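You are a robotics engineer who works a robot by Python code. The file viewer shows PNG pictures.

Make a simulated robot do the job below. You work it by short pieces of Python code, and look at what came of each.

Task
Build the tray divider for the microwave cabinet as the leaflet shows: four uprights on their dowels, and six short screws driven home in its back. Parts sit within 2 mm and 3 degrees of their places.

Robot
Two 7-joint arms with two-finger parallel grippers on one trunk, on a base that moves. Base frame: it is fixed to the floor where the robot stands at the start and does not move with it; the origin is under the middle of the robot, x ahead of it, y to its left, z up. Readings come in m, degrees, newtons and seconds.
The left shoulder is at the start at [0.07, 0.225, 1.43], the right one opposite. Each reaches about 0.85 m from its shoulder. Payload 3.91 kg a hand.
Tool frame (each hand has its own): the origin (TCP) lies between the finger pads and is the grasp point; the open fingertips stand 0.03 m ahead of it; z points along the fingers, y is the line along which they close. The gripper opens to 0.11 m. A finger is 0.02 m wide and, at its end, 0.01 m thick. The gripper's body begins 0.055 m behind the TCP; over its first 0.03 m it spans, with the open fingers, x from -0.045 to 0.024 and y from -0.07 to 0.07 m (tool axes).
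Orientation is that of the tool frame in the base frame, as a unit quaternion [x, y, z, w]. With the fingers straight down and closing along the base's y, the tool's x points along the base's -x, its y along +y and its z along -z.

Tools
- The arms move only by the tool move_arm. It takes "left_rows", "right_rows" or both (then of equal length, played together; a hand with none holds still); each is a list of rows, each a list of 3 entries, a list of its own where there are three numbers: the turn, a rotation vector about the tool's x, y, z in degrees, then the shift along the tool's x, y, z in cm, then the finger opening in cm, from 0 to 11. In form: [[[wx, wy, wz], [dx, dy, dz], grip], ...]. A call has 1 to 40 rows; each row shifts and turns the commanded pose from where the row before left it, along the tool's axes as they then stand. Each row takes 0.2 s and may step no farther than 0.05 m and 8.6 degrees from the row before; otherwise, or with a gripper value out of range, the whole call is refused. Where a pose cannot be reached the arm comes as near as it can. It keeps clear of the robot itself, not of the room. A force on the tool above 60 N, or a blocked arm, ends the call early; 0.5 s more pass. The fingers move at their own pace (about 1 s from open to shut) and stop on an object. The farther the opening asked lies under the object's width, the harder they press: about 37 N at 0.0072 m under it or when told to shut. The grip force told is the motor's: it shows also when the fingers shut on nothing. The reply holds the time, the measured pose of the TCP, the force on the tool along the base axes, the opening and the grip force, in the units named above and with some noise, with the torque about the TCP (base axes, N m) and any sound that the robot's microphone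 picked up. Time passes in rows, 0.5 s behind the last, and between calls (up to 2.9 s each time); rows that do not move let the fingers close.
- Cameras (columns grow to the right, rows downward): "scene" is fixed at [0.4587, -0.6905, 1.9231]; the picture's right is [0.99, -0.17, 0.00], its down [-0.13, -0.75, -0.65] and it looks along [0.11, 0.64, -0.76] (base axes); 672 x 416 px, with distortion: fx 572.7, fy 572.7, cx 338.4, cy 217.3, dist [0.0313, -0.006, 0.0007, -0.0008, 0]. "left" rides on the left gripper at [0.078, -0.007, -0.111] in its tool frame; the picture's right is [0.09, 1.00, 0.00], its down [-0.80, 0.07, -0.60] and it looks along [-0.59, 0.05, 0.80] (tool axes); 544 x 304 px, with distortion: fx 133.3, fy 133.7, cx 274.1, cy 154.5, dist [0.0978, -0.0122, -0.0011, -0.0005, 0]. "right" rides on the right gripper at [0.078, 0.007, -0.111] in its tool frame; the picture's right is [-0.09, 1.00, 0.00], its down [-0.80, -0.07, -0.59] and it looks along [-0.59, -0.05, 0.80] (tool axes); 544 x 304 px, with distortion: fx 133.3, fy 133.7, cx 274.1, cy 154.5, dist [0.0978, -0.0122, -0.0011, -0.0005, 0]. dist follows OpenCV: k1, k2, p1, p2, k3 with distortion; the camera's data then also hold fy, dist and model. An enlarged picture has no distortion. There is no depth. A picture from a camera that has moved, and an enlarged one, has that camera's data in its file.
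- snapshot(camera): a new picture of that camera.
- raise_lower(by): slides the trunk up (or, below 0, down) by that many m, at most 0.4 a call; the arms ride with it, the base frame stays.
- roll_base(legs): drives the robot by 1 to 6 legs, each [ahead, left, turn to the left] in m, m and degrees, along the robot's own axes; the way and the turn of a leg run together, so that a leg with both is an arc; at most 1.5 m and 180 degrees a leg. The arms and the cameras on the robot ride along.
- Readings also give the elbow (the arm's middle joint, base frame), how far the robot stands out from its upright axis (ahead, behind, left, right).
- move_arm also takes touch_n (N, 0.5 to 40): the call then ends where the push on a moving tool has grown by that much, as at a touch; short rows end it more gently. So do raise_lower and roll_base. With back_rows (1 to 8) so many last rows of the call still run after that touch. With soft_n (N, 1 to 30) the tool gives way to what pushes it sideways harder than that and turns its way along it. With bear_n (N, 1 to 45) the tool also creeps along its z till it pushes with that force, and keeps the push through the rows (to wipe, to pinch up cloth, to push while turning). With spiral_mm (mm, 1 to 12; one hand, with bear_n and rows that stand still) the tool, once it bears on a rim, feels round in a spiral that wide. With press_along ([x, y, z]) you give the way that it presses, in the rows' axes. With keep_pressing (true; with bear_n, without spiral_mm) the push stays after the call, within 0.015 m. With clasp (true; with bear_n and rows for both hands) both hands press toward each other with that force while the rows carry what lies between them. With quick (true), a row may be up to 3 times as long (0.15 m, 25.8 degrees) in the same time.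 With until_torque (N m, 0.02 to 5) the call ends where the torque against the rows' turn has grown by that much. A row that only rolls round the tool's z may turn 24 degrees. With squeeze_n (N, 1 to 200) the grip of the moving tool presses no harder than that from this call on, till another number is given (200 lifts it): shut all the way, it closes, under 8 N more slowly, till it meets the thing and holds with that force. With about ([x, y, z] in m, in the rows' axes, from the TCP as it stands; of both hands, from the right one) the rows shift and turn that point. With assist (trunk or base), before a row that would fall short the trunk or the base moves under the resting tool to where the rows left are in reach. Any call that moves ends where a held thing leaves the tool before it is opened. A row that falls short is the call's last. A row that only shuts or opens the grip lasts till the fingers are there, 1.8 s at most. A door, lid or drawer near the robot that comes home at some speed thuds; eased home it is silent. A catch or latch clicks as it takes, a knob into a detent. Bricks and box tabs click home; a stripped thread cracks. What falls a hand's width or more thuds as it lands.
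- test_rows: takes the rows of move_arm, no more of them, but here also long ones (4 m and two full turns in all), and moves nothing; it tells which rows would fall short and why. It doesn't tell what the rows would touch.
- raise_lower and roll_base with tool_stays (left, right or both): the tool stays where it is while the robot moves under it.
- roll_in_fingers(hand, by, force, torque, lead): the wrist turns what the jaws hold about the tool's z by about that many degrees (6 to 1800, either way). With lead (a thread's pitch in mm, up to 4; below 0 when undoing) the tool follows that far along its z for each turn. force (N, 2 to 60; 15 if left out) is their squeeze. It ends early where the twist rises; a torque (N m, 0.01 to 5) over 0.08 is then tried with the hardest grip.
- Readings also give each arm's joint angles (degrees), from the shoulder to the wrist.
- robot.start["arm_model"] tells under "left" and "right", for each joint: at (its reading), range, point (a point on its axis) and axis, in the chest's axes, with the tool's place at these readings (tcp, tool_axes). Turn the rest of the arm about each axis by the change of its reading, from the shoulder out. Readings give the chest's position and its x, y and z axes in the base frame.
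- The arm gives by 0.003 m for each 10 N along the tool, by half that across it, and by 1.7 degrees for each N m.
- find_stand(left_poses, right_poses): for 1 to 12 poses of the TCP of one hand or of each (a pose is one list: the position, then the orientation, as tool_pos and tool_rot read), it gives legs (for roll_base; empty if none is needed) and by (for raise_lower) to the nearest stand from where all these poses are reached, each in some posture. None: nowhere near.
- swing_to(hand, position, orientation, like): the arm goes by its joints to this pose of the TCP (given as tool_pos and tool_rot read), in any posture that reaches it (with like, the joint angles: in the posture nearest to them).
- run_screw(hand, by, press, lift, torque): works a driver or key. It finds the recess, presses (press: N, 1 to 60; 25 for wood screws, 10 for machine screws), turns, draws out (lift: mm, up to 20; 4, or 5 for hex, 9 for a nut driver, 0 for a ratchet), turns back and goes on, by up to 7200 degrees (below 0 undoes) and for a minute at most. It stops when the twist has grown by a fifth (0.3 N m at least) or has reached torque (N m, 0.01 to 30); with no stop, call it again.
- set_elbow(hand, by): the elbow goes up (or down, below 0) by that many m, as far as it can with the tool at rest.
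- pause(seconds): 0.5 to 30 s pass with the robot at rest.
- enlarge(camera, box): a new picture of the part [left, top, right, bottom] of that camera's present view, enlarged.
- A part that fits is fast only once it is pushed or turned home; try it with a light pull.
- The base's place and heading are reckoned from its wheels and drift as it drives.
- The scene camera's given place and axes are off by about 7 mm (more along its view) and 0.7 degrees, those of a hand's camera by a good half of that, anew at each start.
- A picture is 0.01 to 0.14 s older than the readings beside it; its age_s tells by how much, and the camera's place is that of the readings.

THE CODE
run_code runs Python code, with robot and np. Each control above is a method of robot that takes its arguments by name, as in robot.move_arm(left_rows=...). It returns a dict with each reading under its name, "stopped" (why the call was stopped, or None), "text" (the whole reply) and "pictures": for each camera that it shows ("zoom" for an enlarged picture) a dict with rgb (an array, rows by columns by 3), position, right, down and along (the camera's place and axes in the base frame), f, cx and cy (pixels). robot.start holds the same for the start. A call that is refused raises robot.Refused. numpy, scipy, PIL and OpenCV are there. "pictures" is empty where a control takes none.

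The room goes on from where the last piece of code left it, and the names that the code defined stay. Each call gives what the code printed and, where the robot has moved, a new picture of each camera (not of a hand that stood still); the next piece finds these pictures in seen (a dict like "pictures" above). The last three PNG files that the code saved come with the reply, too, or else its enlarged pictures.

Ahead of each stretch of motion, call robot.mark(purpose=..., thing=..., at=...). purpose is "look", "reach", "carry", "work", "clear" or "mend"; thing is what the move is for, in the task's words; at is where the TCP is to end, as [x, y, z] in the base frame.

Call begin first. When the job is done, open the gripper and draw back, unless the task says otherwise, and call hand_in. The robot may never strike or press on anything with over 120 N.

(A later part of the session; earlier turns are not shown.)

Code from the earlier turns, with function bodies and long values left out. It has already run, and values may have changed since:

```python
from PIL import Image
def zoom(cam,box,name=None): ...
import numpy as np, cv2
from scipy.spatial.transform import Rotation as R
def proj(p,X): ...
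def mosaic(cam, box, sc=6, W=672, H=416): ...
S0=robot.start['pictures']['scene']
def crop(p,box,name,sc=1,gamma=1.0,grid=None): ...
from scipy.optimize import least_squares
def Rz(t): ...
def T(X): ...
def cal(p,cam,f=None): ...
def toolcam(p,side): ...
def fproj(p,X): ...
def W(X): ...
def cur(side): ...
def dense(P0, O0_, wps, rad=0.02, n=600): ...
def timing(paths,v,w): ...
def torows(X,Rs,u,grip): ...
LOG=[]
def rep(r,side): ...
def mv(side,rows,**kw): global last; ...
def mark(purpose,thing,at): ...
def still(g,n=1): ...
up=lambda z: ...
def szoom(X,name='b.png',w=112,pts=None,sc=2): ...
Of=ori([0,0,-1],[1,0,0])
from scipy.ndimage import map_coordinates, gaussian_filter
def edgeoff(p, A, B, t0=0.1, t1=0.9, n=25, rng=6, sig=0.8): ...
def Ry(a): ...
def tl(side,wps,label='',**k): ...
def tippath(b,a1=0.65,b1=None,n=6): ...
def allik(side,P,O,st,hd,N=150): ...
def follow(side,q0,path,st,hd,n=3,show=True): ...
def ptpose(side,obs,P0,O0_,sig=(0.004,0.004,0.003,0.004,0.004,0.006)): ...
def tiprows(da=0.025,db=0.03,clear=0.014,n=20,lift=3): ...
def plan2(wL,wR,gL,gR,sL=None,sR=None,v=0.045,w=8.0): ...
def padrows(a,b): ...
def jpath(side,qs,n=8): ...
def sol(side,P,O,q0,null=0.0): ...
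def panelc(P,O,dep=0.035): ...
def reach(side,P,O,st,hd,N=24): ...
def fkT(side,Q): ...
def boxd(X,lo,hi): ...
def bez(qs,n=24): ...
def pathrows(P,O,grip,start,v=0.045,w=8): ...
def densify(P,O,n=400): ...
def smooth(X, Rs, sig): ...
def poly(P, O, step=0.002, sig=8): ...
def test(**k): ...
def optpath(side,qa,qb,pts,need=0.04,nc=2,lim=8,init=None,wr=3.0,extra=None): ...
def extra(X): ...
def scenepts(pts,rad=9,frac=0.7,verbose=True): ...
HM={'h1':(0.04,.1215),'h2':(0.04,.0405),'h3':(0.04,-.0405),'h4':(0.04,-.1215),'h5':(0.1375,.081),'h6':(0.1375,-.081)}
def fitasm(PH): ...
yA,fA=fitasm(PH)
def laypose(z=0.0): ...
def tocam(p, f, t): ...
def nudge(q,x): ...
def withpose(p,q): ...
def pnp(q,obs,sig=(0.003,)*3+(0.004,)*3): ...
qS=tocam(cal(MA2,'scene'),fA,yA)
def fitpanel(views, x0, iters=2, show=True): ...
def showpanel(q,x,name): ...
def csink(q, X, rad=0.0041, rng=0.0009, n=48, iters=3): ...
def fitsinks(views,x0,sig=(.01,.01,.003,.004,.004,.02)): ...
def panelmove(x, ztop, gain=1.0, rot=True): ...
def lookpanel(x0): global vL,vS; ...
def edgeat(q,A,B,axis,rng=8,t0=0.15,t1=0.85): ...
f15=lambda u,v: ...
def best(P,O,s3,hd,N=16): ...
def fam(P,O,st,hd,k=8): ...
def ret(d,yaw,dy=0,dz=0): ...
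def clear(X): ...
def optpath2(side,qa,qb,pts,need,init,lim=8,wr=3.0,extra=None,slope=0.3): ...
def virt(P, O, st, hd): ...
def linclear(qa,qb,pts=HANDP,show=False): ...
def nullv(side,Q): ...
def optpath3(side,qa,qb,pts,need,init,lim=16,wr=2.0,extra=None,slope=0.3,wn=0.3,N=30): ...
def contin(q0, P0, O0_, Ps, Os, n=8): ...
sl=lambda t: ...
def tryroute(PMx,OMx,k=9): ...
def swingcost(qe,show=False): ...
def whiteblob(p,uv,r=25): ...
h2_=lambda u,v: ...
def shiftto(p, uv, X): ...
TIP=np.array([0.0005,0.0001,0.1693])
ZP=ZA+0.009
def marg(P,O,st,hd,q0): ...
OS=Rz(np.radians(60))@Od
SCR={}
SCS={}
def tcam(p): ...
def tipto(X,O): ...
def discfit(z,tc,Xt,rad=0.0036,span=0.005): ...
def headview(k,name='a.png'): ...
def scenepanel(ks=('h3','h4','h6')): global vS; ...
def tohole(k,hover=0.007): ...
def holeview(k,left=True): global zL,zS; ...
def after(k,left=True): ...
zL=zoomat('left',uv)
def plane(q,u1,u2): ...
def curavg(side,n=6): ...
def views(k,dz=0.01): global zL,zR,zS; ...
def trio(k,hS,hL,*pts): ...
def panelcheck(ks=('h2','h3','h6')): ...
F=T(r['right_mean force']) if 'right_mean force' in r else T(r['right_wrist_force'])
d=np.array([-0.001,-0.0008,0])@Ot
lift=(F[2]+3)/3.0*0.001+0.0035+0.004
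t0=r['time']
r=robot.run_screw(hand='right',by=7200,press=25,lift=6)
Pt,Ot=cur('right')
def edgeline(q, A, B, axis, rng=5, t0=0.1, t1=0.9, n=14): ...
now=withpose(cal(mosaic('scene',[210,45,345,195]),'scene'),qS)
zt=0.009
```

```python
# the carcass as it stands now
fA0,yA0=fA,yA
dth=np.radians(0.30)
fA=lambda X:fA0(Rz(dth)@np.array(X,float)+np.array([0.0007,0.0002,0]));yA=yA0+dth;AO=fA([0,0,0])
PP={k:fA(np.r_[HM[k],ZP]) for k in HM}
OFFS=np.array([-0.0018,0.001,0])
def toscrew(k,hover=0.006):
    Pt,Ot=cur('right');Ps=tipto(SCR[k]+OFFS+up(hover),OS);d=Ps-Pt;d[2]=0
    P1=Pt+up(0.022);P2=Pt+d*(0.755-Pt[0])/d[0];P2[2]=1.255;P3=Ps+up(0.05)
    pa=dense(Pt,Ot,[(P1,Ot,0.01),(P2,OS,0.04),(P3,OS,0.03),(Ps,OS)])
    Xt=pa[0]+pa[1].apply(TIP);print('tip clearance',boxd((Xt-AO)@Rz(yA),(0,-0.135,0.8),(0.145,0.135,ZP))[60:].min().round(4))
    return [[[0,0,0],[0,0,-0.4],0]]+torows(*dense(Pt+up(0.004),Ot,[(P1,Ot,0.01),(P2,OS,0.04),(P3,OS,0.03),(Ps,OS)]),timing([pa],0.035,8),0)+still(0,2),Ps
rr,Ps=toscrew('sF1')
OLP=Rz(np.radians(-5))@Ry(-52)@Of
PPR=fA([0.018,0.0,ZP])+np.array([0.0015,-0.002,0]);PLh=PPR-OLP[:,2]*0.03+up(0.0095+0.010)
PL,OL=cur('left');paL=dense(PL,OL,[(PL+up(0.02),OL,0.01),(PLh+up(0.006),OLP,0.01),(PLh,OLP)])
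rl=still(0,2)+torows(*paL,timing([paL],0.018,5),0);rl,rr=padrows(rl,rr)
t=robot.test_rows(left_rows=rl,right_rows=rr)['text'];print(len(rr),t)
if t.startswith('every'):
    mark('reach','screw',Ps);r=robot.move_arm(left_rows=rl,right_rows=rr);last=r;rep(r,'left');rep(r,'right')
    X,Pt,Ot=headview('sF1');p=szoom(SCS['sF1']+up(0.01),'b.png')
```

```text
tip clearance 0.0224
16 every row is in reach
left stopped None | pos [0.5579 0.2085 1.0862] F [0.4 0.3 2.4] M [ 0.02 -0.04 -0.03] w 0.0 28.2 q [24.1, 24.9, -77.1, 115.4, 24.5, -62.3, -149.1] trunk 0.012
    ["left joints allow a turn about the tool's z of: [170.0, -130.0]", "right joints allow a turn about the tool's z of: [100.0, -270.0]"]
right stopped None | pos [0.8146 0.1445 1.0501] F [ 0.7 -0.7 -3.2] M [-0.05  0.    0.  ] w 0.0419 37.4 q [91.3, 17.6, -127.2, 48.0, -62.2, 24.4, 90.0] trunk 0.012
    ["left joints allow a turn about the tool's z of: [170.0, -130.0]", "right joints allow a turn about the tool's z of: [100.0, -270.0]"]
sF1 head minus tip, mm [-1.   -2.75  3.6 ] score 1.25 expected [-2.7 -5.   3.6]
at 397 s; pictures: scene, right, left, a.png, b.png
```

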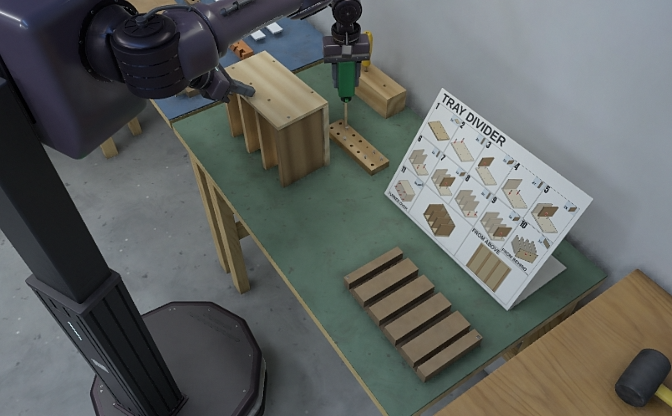

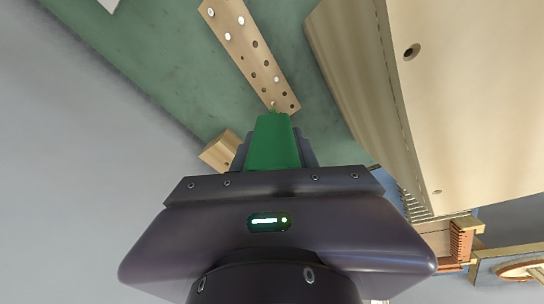

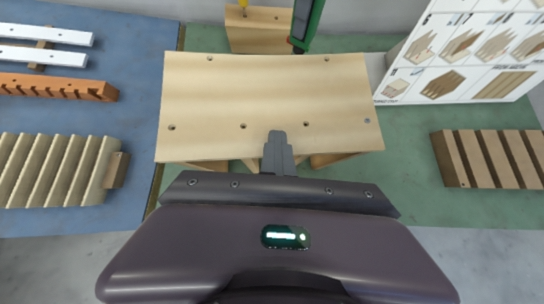

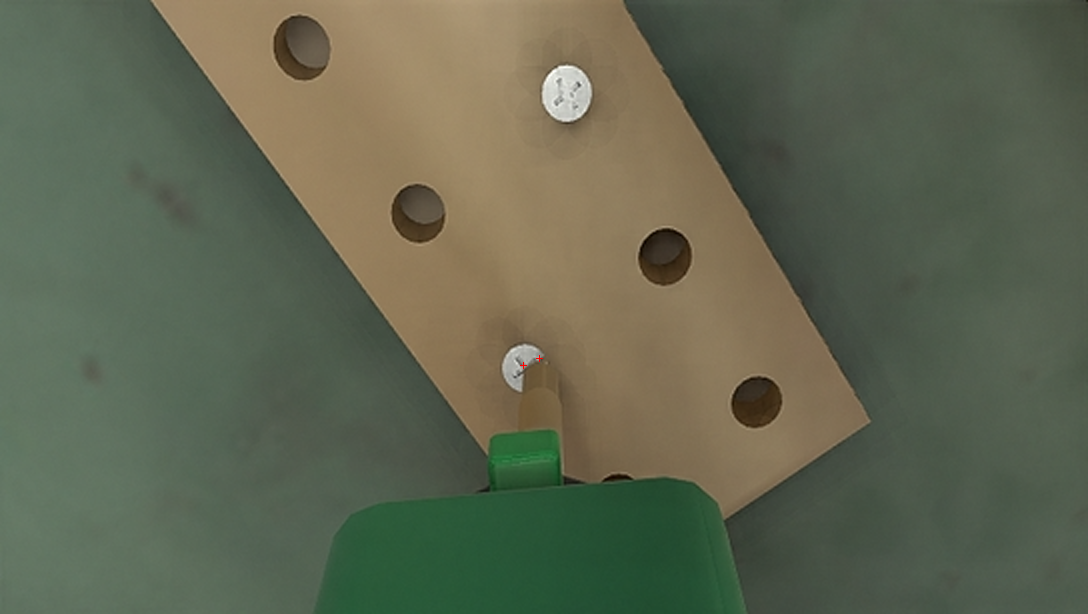

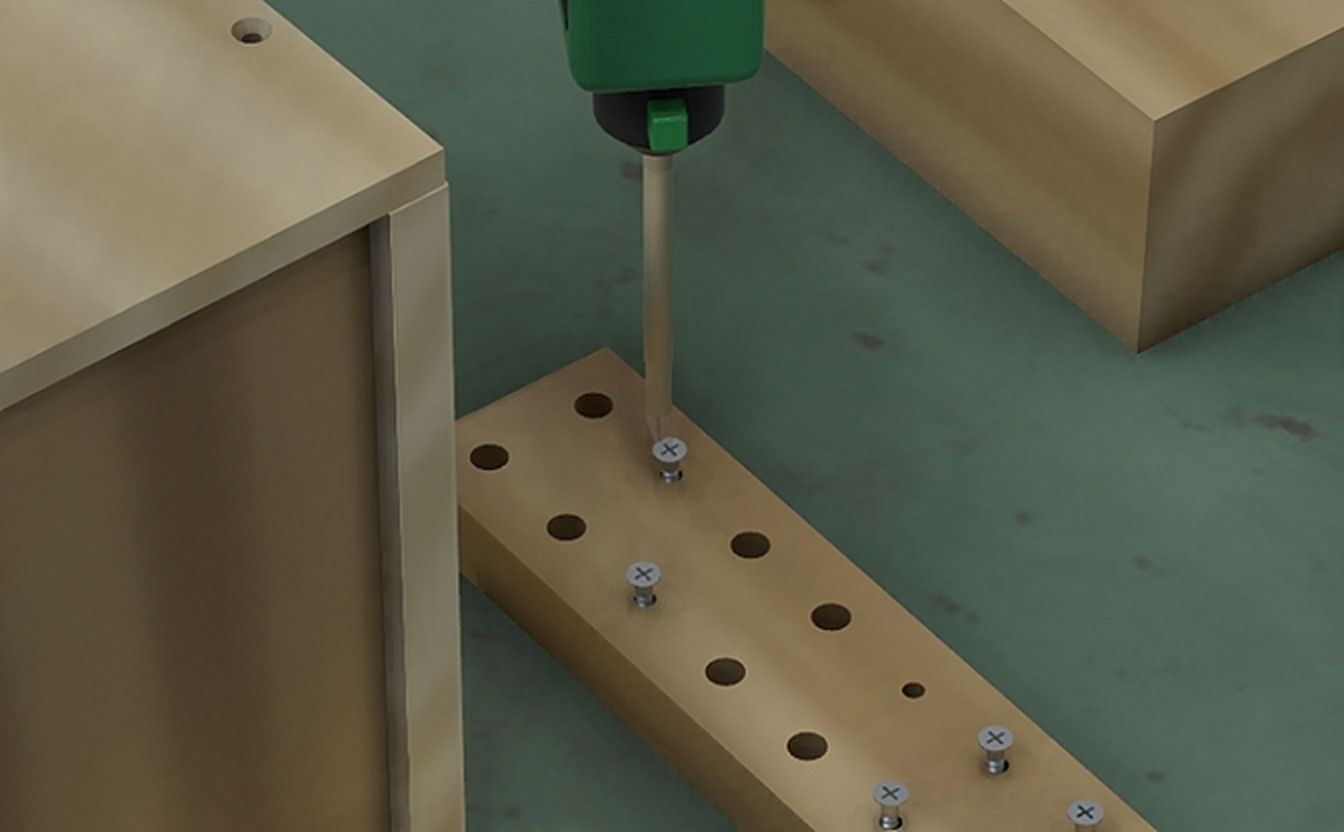

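```python
def centre(k,X):
    d=(X-TIP)*0.92
    if np.linalg.norm(d[:2])>0.0007:
        mv('right',[[[0,0,0],[d[0]*100,d[1]*100,0],0]]+still(0,1));X,Pt,Ot=headview(k)
    return X
def pick(k,X):
    d=(X-TIP);assert np.linalg.norm(d[:2])<0.0012,'not centred'
    Pt,Ot=cur('right');mark('reach','screw',Pt-up(d[2]+0.002))
    r=mv('right',[[[0,0,0],[d[0]*60,d[1]*60,max(d[2]*100-0.1,0)],0]]+still(0,5),bear_n=6);print(T(r['right_mean force']).round(1))
    z=zoom('right',[229,72,319.67,122.67]);u,v=proj(cal(S0,'scene'),W(SCS[k]));zs_=zoom('scene',[u-56,v-34.67,u+56,v+34.67])
    Image.fromarray(np.hstack([crop(zs_,(301,168,371,248),'c.png',sc=8),crop(z,(235,135,305,215),'c.png',sc=8)])).save('c.png');return r
X=centre('sF1',X);r=pick('sF1',X)
```

```text
right stopped None | pos [0.8187 0.1454 1.0493] F [-0.5  0.3 -3.3] M [ 0.03  0.01 -0.02] w 0.0419 37.6 q [91.0, 16.9, -127.6, 46.5, -62.2, 25.2, 89.3] trunk 0.012
    ["right joints allow a turn about the tool's z of: [100.0, -270.0]"]
sF1 head minus tip, mm [0.01 0.25 4.73] score 1.49 expected [-1.4 -3.   4.7]
right stopped None | pos [0.8183 0.1432 1.0425] F [-0.2  0.1  1.9] M [-0.01  0.   -0.02] w 0.0419 36.6 q [89.9, 16.4, -127.7, 45.0, -61.6, 25.4, 89.0] trunk 0.012
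    ["right joints allow a turn about the tool's z of: [110.0, -270.0]"]
[0.2 0.2 1.8]
at 399 s; pictures: scene, right, a.png, c.png
```

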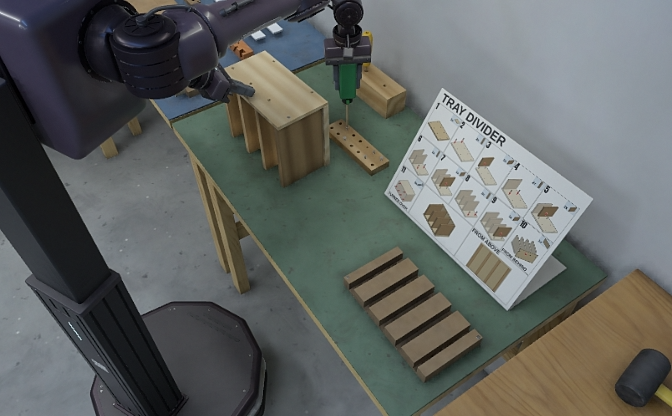

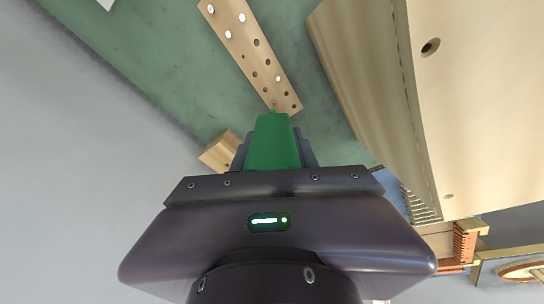

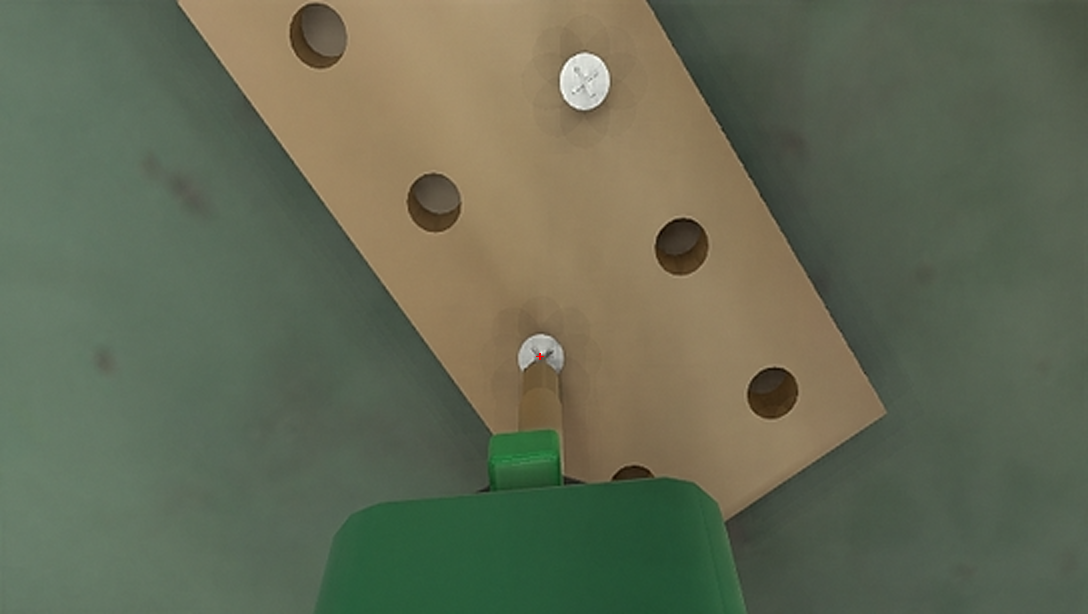

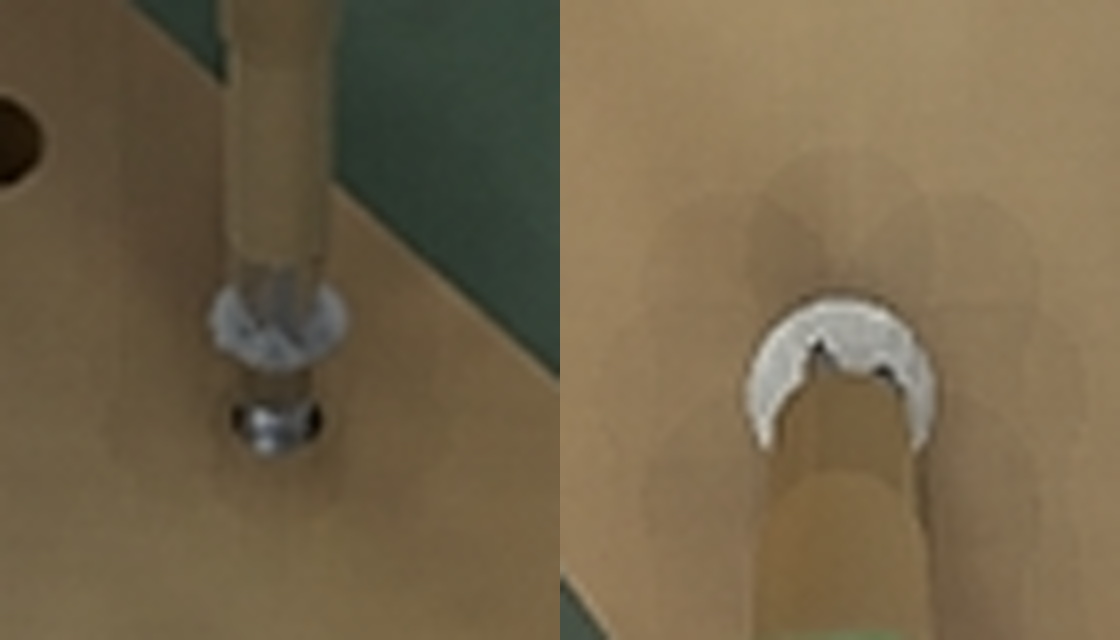

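```python
def drawup(k):
    Pt,Ot=cur('right');mark('carry','screw',Pt+up(0.026))
    r=mv('right',[[[0,0,0],[0,0,-d],0] for d in (0.3,0.5,0.7,0.7,0.6)])
    z=zoom('right',[229,72,319.67,122.67]);u,v=proj(cal(S0,'scene'),W(SCS[k]+up(0.008)));zs_=zoom('scene',[u-56,v-34.67,u+56,v+34.67])
    Image.fromarray(np.hstack([crop(zs_,(301,168,371,248),'c.png',sc=8),crop(z,(235,135,305,215),'c.png',sc=8)])).save('c.png');return r
r=drawup('sF1')
```

```text
right stopped None | pos [0.82   0.1442 1.069 ] F [-0.   1.1 -3. ] M [-0.02  0.03  0.  ] w 0.0419 36.6 q [91.6, 18.3, -123.3, 46.8, -66.3, 22.7, 86.7] trunk 0.012
    ["right joints allow a turn about the tool's z of: [100.0, -270.0]"]
at 401 s; pictures: scene, right, c.png
```

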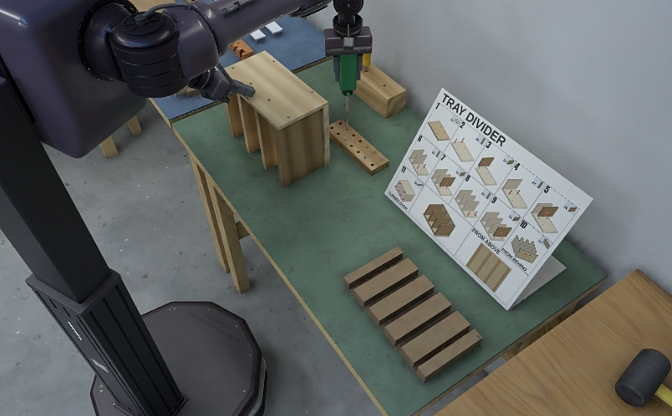

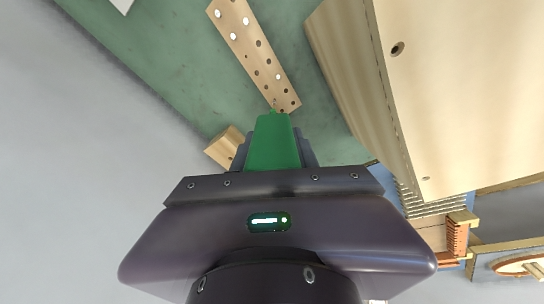

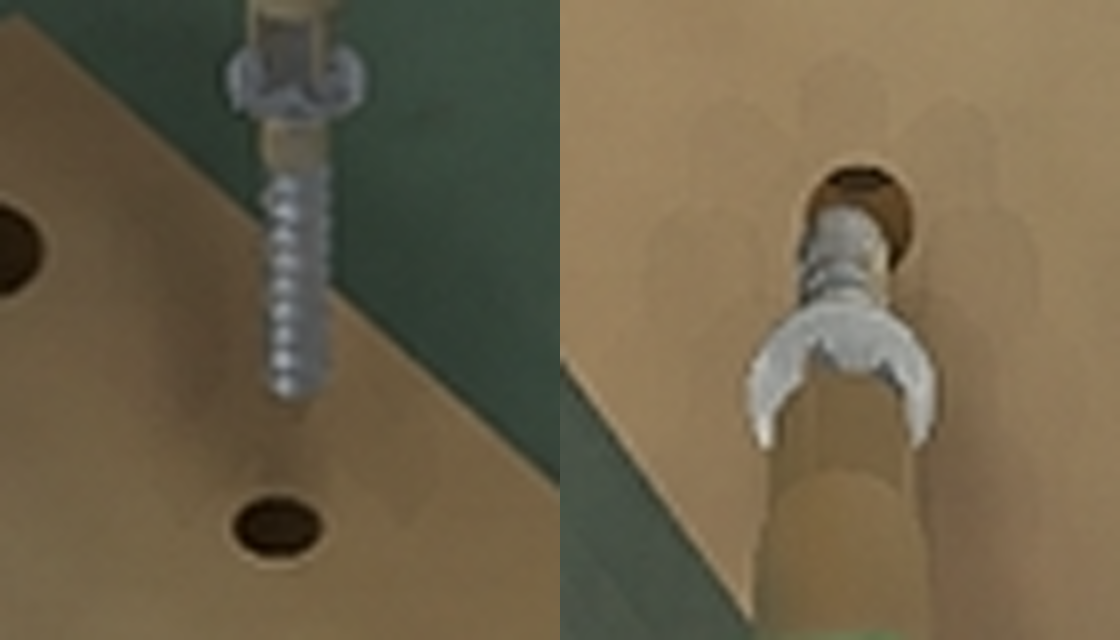

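```python
STIP=np.array([0.0005,0.0001,0.190]);OFFH=np.array([0.0,0.0005,0])
r=tohole('h1',0.006);print(T(r['left_wrist_force']))
def holefit(k):
    Pt,Ot=cur('right');z=zoom('right',[229,72,319.67,122.67]);tc=toolcam(z,'right');Xt=(PP[k]+OFFH-Pt)@Ot
    im=gaussian_filter(z['rgb'].astype(np.float32).mean(2),0.7);an=np.r_[np.linspace(-2.3,-0.5,14),np.linspace(0.5,2.3,14),np.linspace(-.4,.4,5)];D_=np.c_[np.cos(an),np.sin(an),0*an]
    def sc(c):
        f=lambda r_:map_coordinates(im,fproj(tc,c+D_*r_).T[::-1],order=1)
        return np.clip(f(0.0046)-f(0.0037),-60,60).mean()
    X=Xt.copy()
    for st,n in ((0.0005,12),(0.0001,5)): X=max([X+np.array([i,j,0])*st for i in range(-n,n+1) for j in range(-n,n+1)],key=sc)
    print(k,'hole minus axis, mm',((X-STIP)*1000).round(2),'score',round(sc(X),1),'expected',((Xt-STIP)*1000).round(1));return X
X=holefit('h1');views('h1',0.012)
```

```text
tip clearance 0.0276 0.043
18 every row is in reach
right stopped None | pos [0.5982 0.3293 1.2523] F [-0.5  0.6 -3.2] M [ 0.03  0.05 -0.02] w 0.0419 36.7 q [120.9, 2.7, -117.1, 82.2, -69.0, 33.8, 132.2] trunk 0.012
    ["right joints allow a turn about the tool's z of: [40.0, -330.0]"]
[-0.18094329  0.08520285  2.8       ]
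h1 hole minus axis, mm [0.14 0.54 5.53] score 46.2 expected [-2.  -1.2  5.5]
at 405 s; pictures: scene, right, c.png, d.png
```

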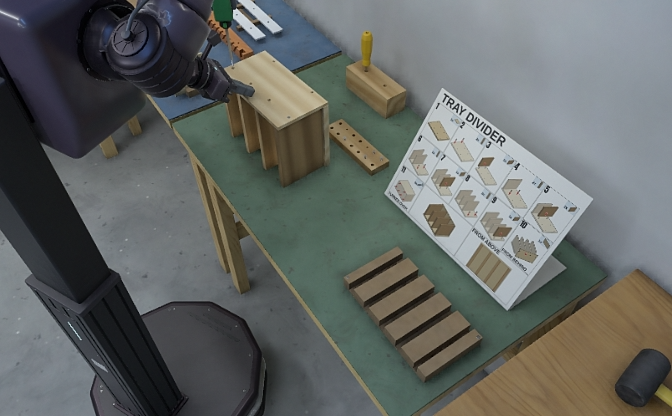

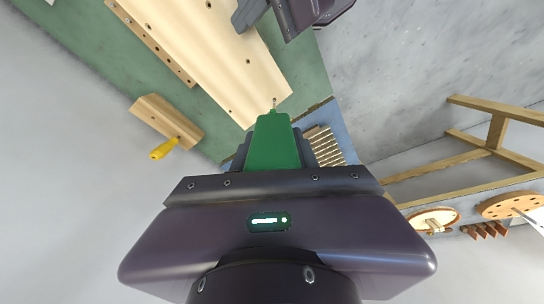

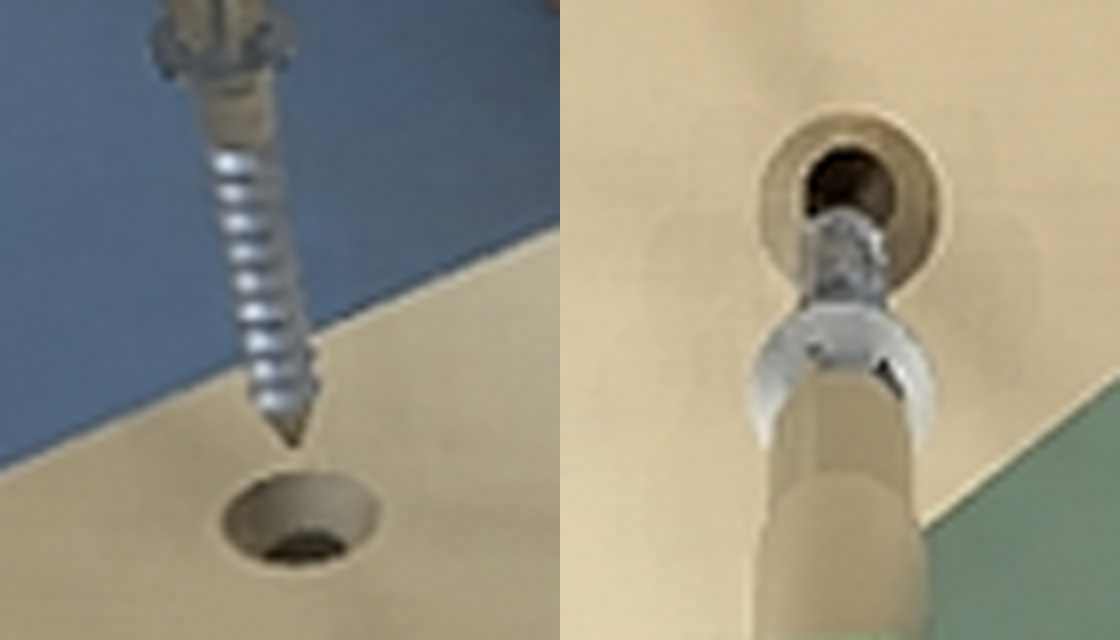

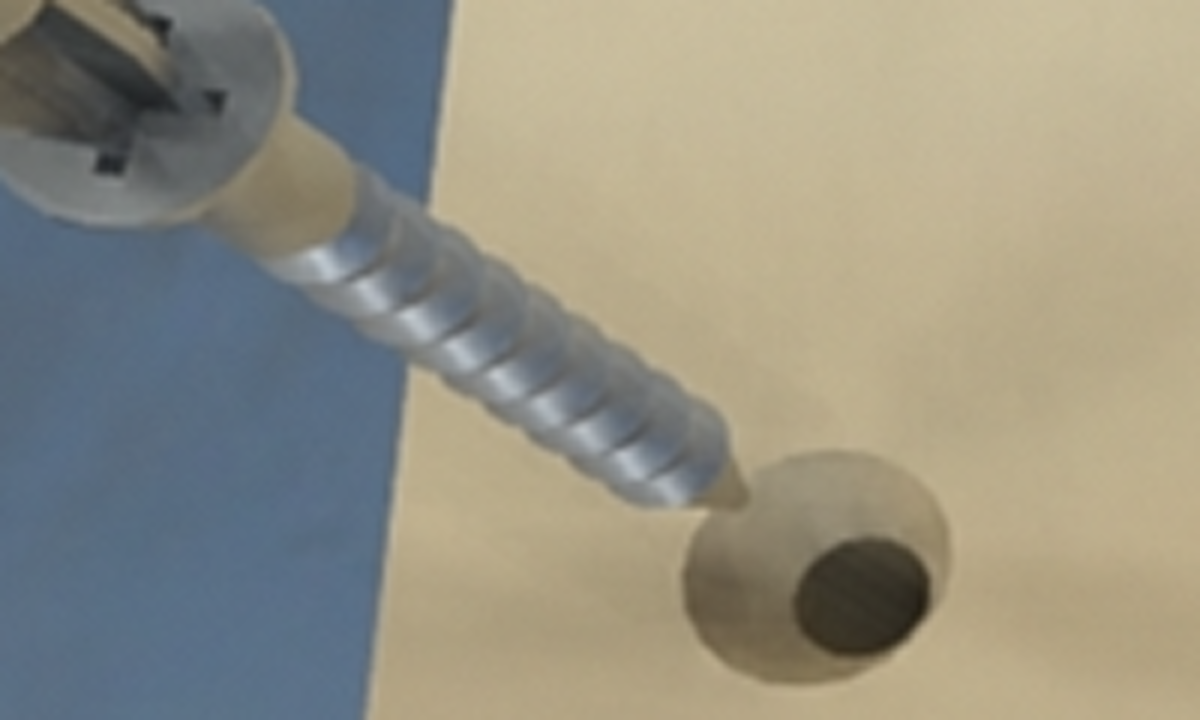

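```python
tp_,hd_=trio('h1',(301,519),(817,567),((294,450),(748,503)),((210,42),(135,88)))
Pt,Ot=cur('right');z1=r['right_tool_pos'][2]
mark('work','screw',Pt-up(0.03))
r=mv('right',[[[0,0,0],[-0.02,0,0.4],0]]+still(0,7),bear_n=4);print(T(r['right_mean force']).round(2),'sank',z1-r['right_tool_pos'][2])
views('h1',0.008)
```

```text
[-0.01 -0.78  4.81] [0. 0.]
[-0.28 -0.72 30.4 ] [0.0005 0.0005]
right stopped None | pos [0.5972 0.329  1.2358] F [-1.  -0.2 -0.7] M [0.   0.03 0.01] w 0.0419 36.7 q [119.1, 2.7, -117.5, 82.2, -68.0, 32.1, 132.4] trunk 0.012
    ["right joints allow a turn about the tool's z of: [40.0, -330.0]"]
[ 0.21  0.14 -2.67] sank 0.01649999999999996
at 407 s; pictures: scene, right, c.png, d.png
```

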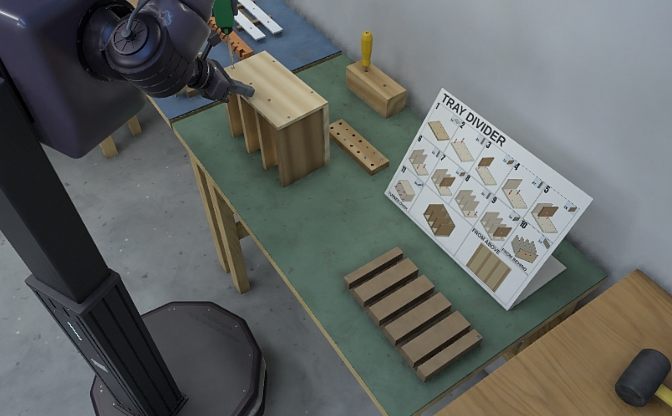

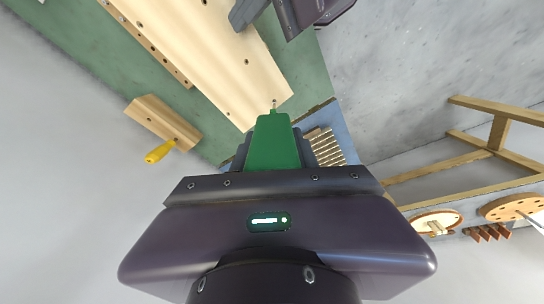

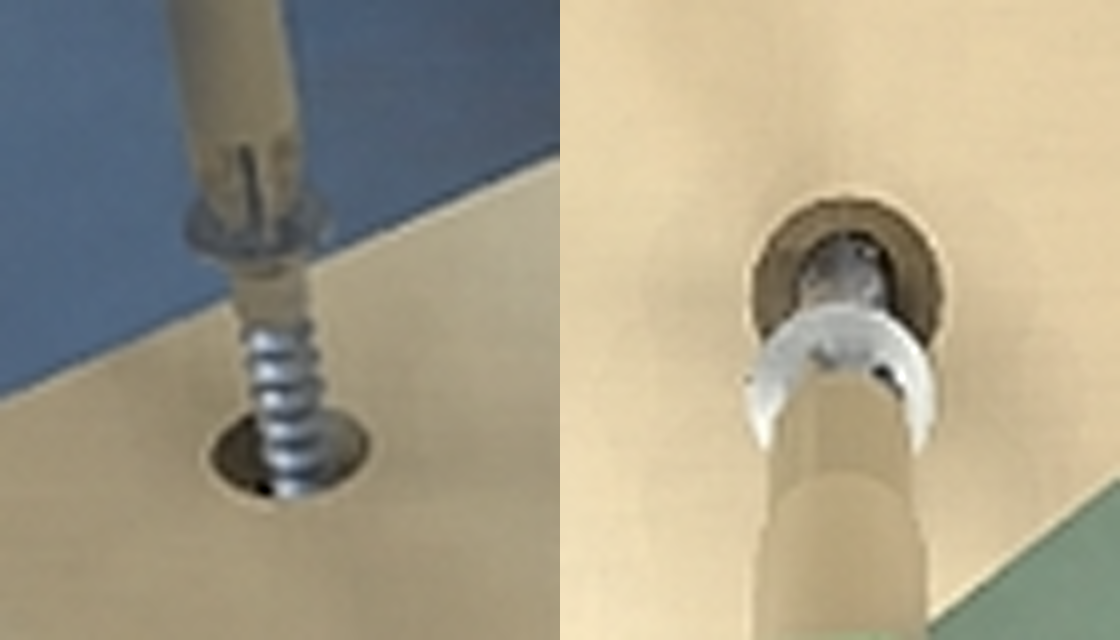

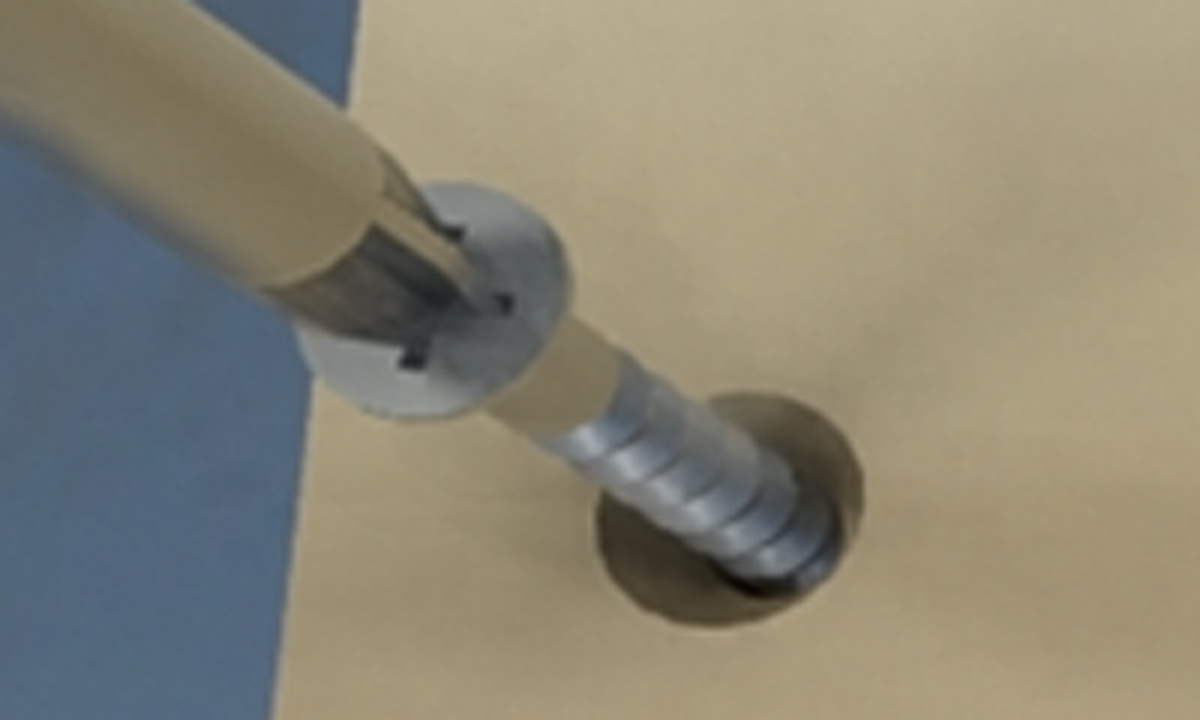

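```python
z1=r['right_tool_pos'][2]
r=mv('right',[[[0,0,0],[-0.02,-0.04,0],0]]+still(0,6),bear_n=14);print(T(r['right_mean force']).round(2),'sank',z1-r['right_tool_pos'][2])
views('h1',0.008)
```

```text
right stopped None | pos [0.5992 0.3293 1.2338] F [-1.2 -0.9  9.2] M [-0.2   0.13  0.12] w 0.0419 37.2 q [118.6, 2.3, -117.8, 81.4, -68.1, 32.2, 131.9] trunk 0.012
    ["right joints allow a turn about the tool's z of: [40.0, -330.0]"]
[-0.57 -0.59  9.19] sank 0.0020000000000000018
at 409 s; pictures: scene, right, c.png, d.png
```

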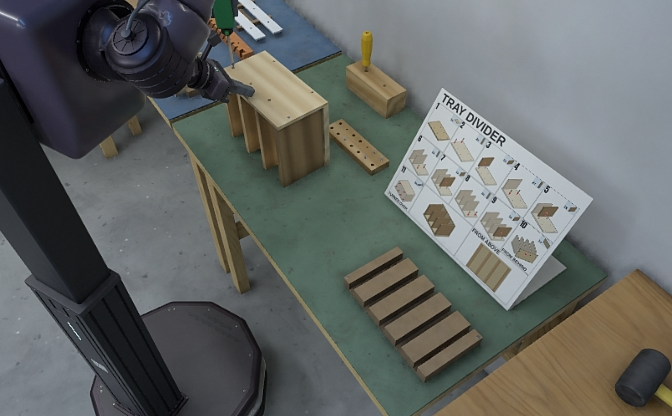

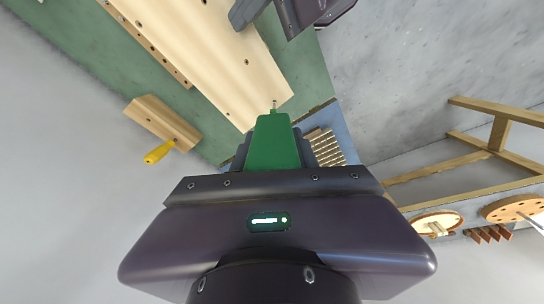

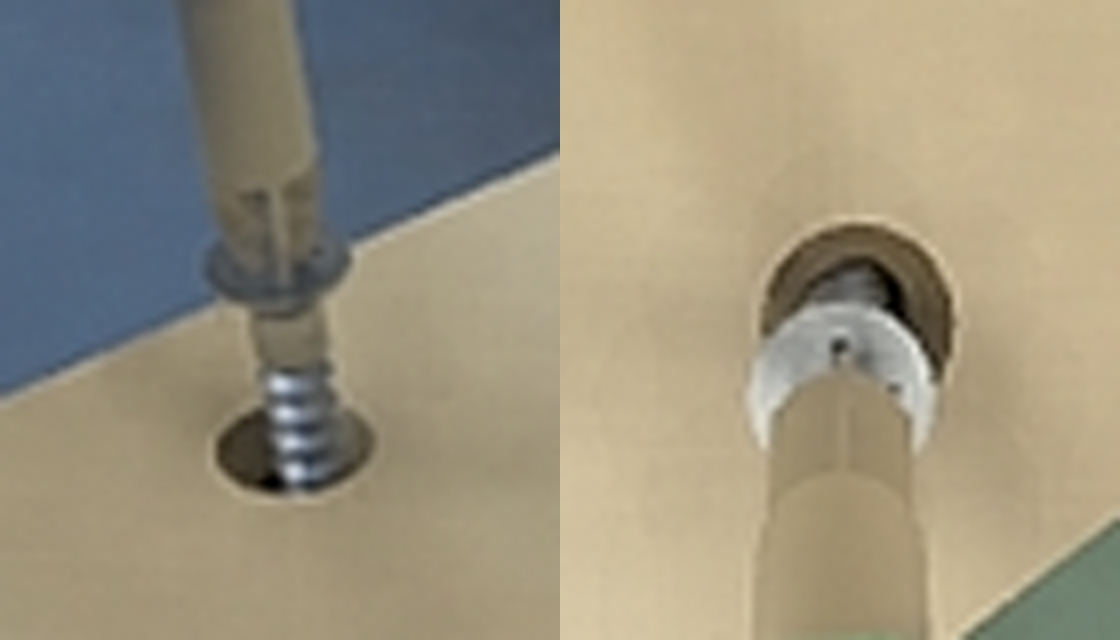

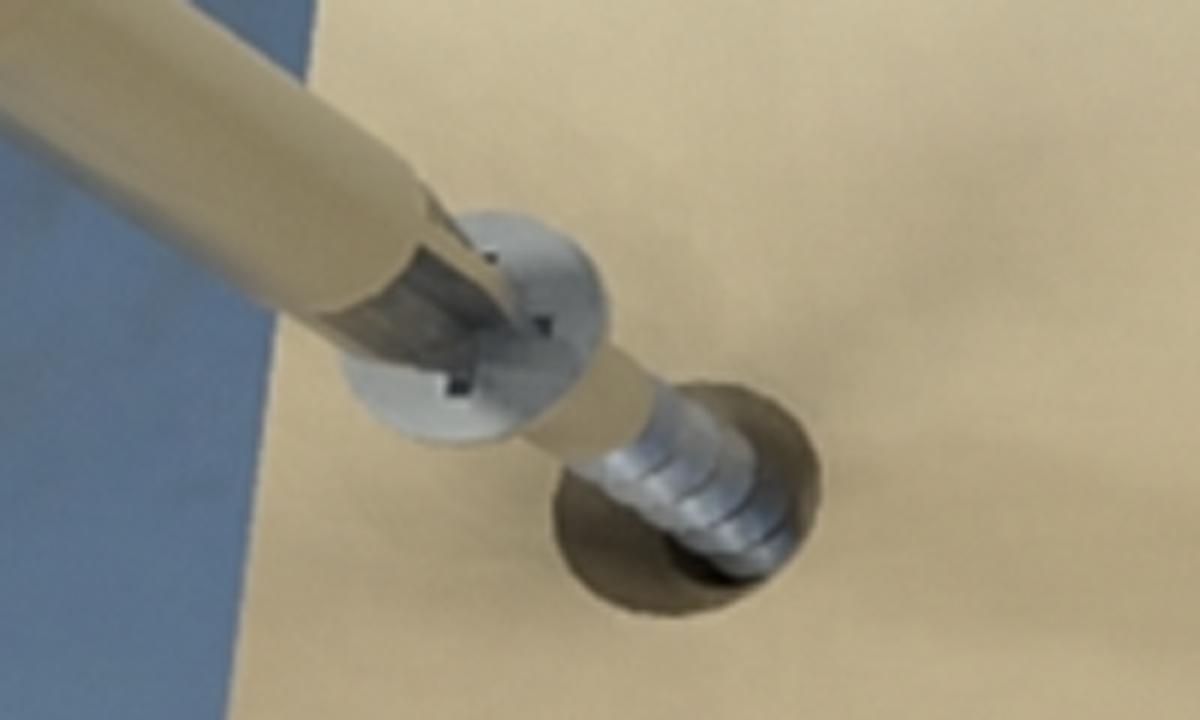

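```python
PL,OL=cur('left');fw=OL[:,2].copy();fw[2]=0;fw/=np.linalg.norm(fw)
pa_=OL.T@(np.cos(np.radians(13))*up(-1.0)+np.sin(np.radians(13))*fw)
r=mv('left',still(0,4),bear_n=12,press_along=pa_.round(4).tolist(),keep_pressing=True);rep(r,'right')
z1=r['right_tool_pos'][2];t0=r['time']
r=mv('right',[[[0,0,0],[0.04,0.015,0],0]]*3+still(0,21),bear_n=27);print(T(r['right_mean force']).round(2),'sank',z1-r['right_tool_pos'][2],r['time']-t0);rep(r,'left')
views('h1',0.003)
```

```text
left stopped None | pos [0.5586 0.2079 1.086 ] F [ 0.5 -0.3 11.9] M [-0.01 -0.22 -0.01] w 0.0 28.5 q [24.1, 24.9, -77.5, 114.5, 25.0, -60.5, -148.8] trunk 0.012
    ["left joints allow a turn about the tool's z of: [170.0, -130.0]"]
right stopped None | pos [0.5975 0.3285 1.2321] F [ 0.  -0.2  5.3] M [-0.14  0.01  0.14] w 0.0419 37.2 q [118.4, 2.3, -117.8, 81.6, -67.9, 31.8, 132.0] trunk 0.012
    ["left joints allow a turn about the tool's z of: [170.0, -130.0]"]
right stopped None | pos [0.597  0.3281 1.221 ] F [ 0.2 -1.4 23.6] M [-0.22 -0.01  0.67] w 0.0419 37.0 q [117.2, 2.3, -118.2, 81.6, -67.1, 30.4, 131.5] trunk 0.012
    ["right joints allow a turn about the tool's z of: [40.0, -330.0]"]
[ 0.19 -1.16 21.52] sank 0.011099999999999888 5.0
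left stopped None | pos [0.5589 0.2078 1.086 ] F [ 0.   0.8 11.4] M [ 0.01 -0.19 -0.04] w 0.0 28.9 q [24.0, 24.8, -77.0, 114.1, 24.4, -60.4, -148.6] trunk 0.012
    ["right joints allow a turn about the tool's z of: [40.0, -330.0]"]
at 419 s; pictures: scene, right, c.png, d.png
```

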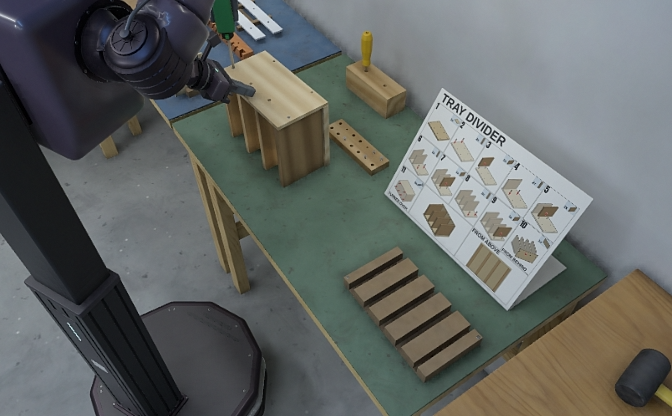

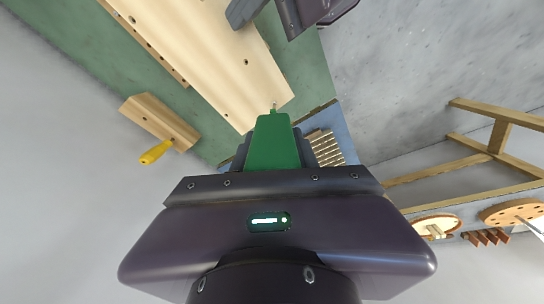

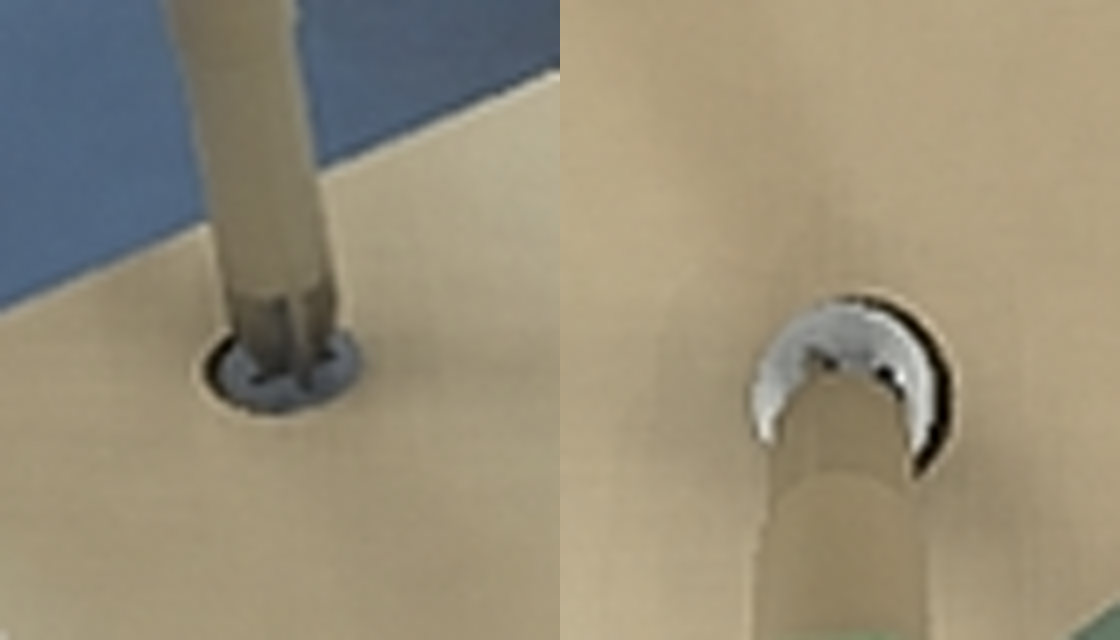

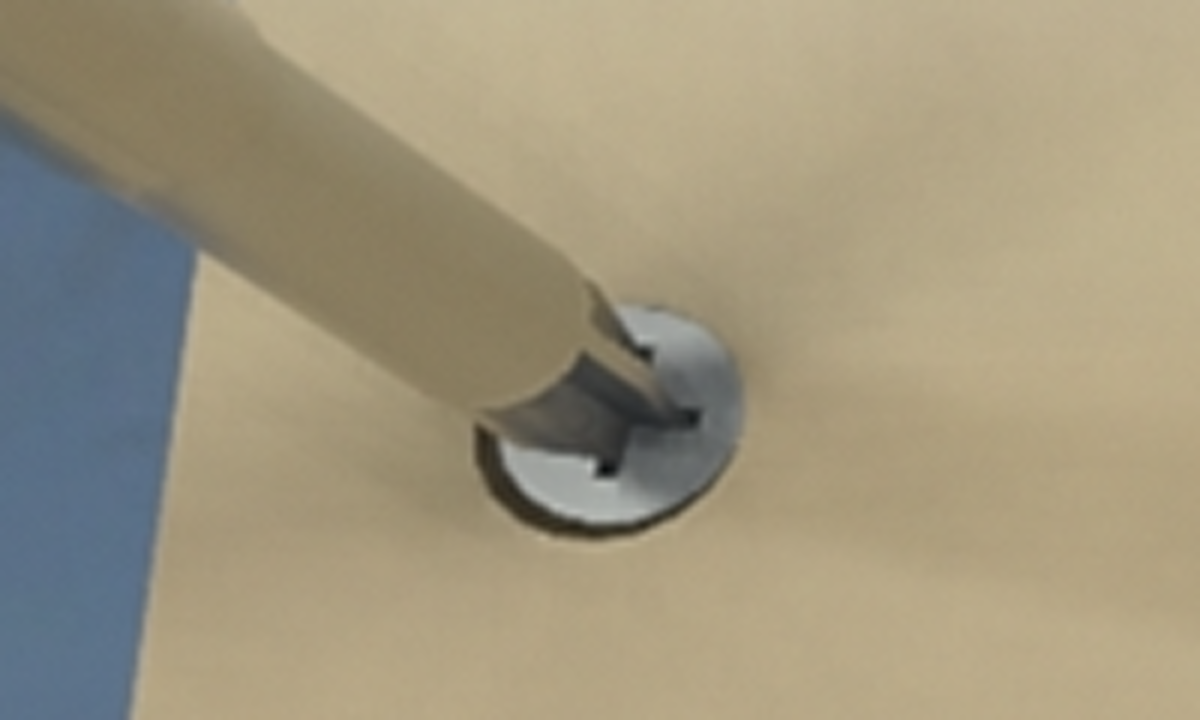

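```python
old=zL
r=robot.pause(seconds=0.6);rep(r,'right');print(r['time'])
views('h1',0.003);Image.fromarray(np.hstack([crop(old,(232,122,312,202),'d.png',sc=7),crop(zL,(232,122,312,202),'d.png',sc=7)])).save('d.png')
```

```text
right stopped None | pos [0.597  0.3281 1.221 ] F [ 0.4 -1.3 24. ] M [-0.22 -0.01  0.63] w 0.0419 37.1 q [117.2, 2.2, -118.2, 81.6, -67.1, 30.4, 131.5] trunk 0.012
419.4
at 419 s; pictures: scene, c.png, d.png
```

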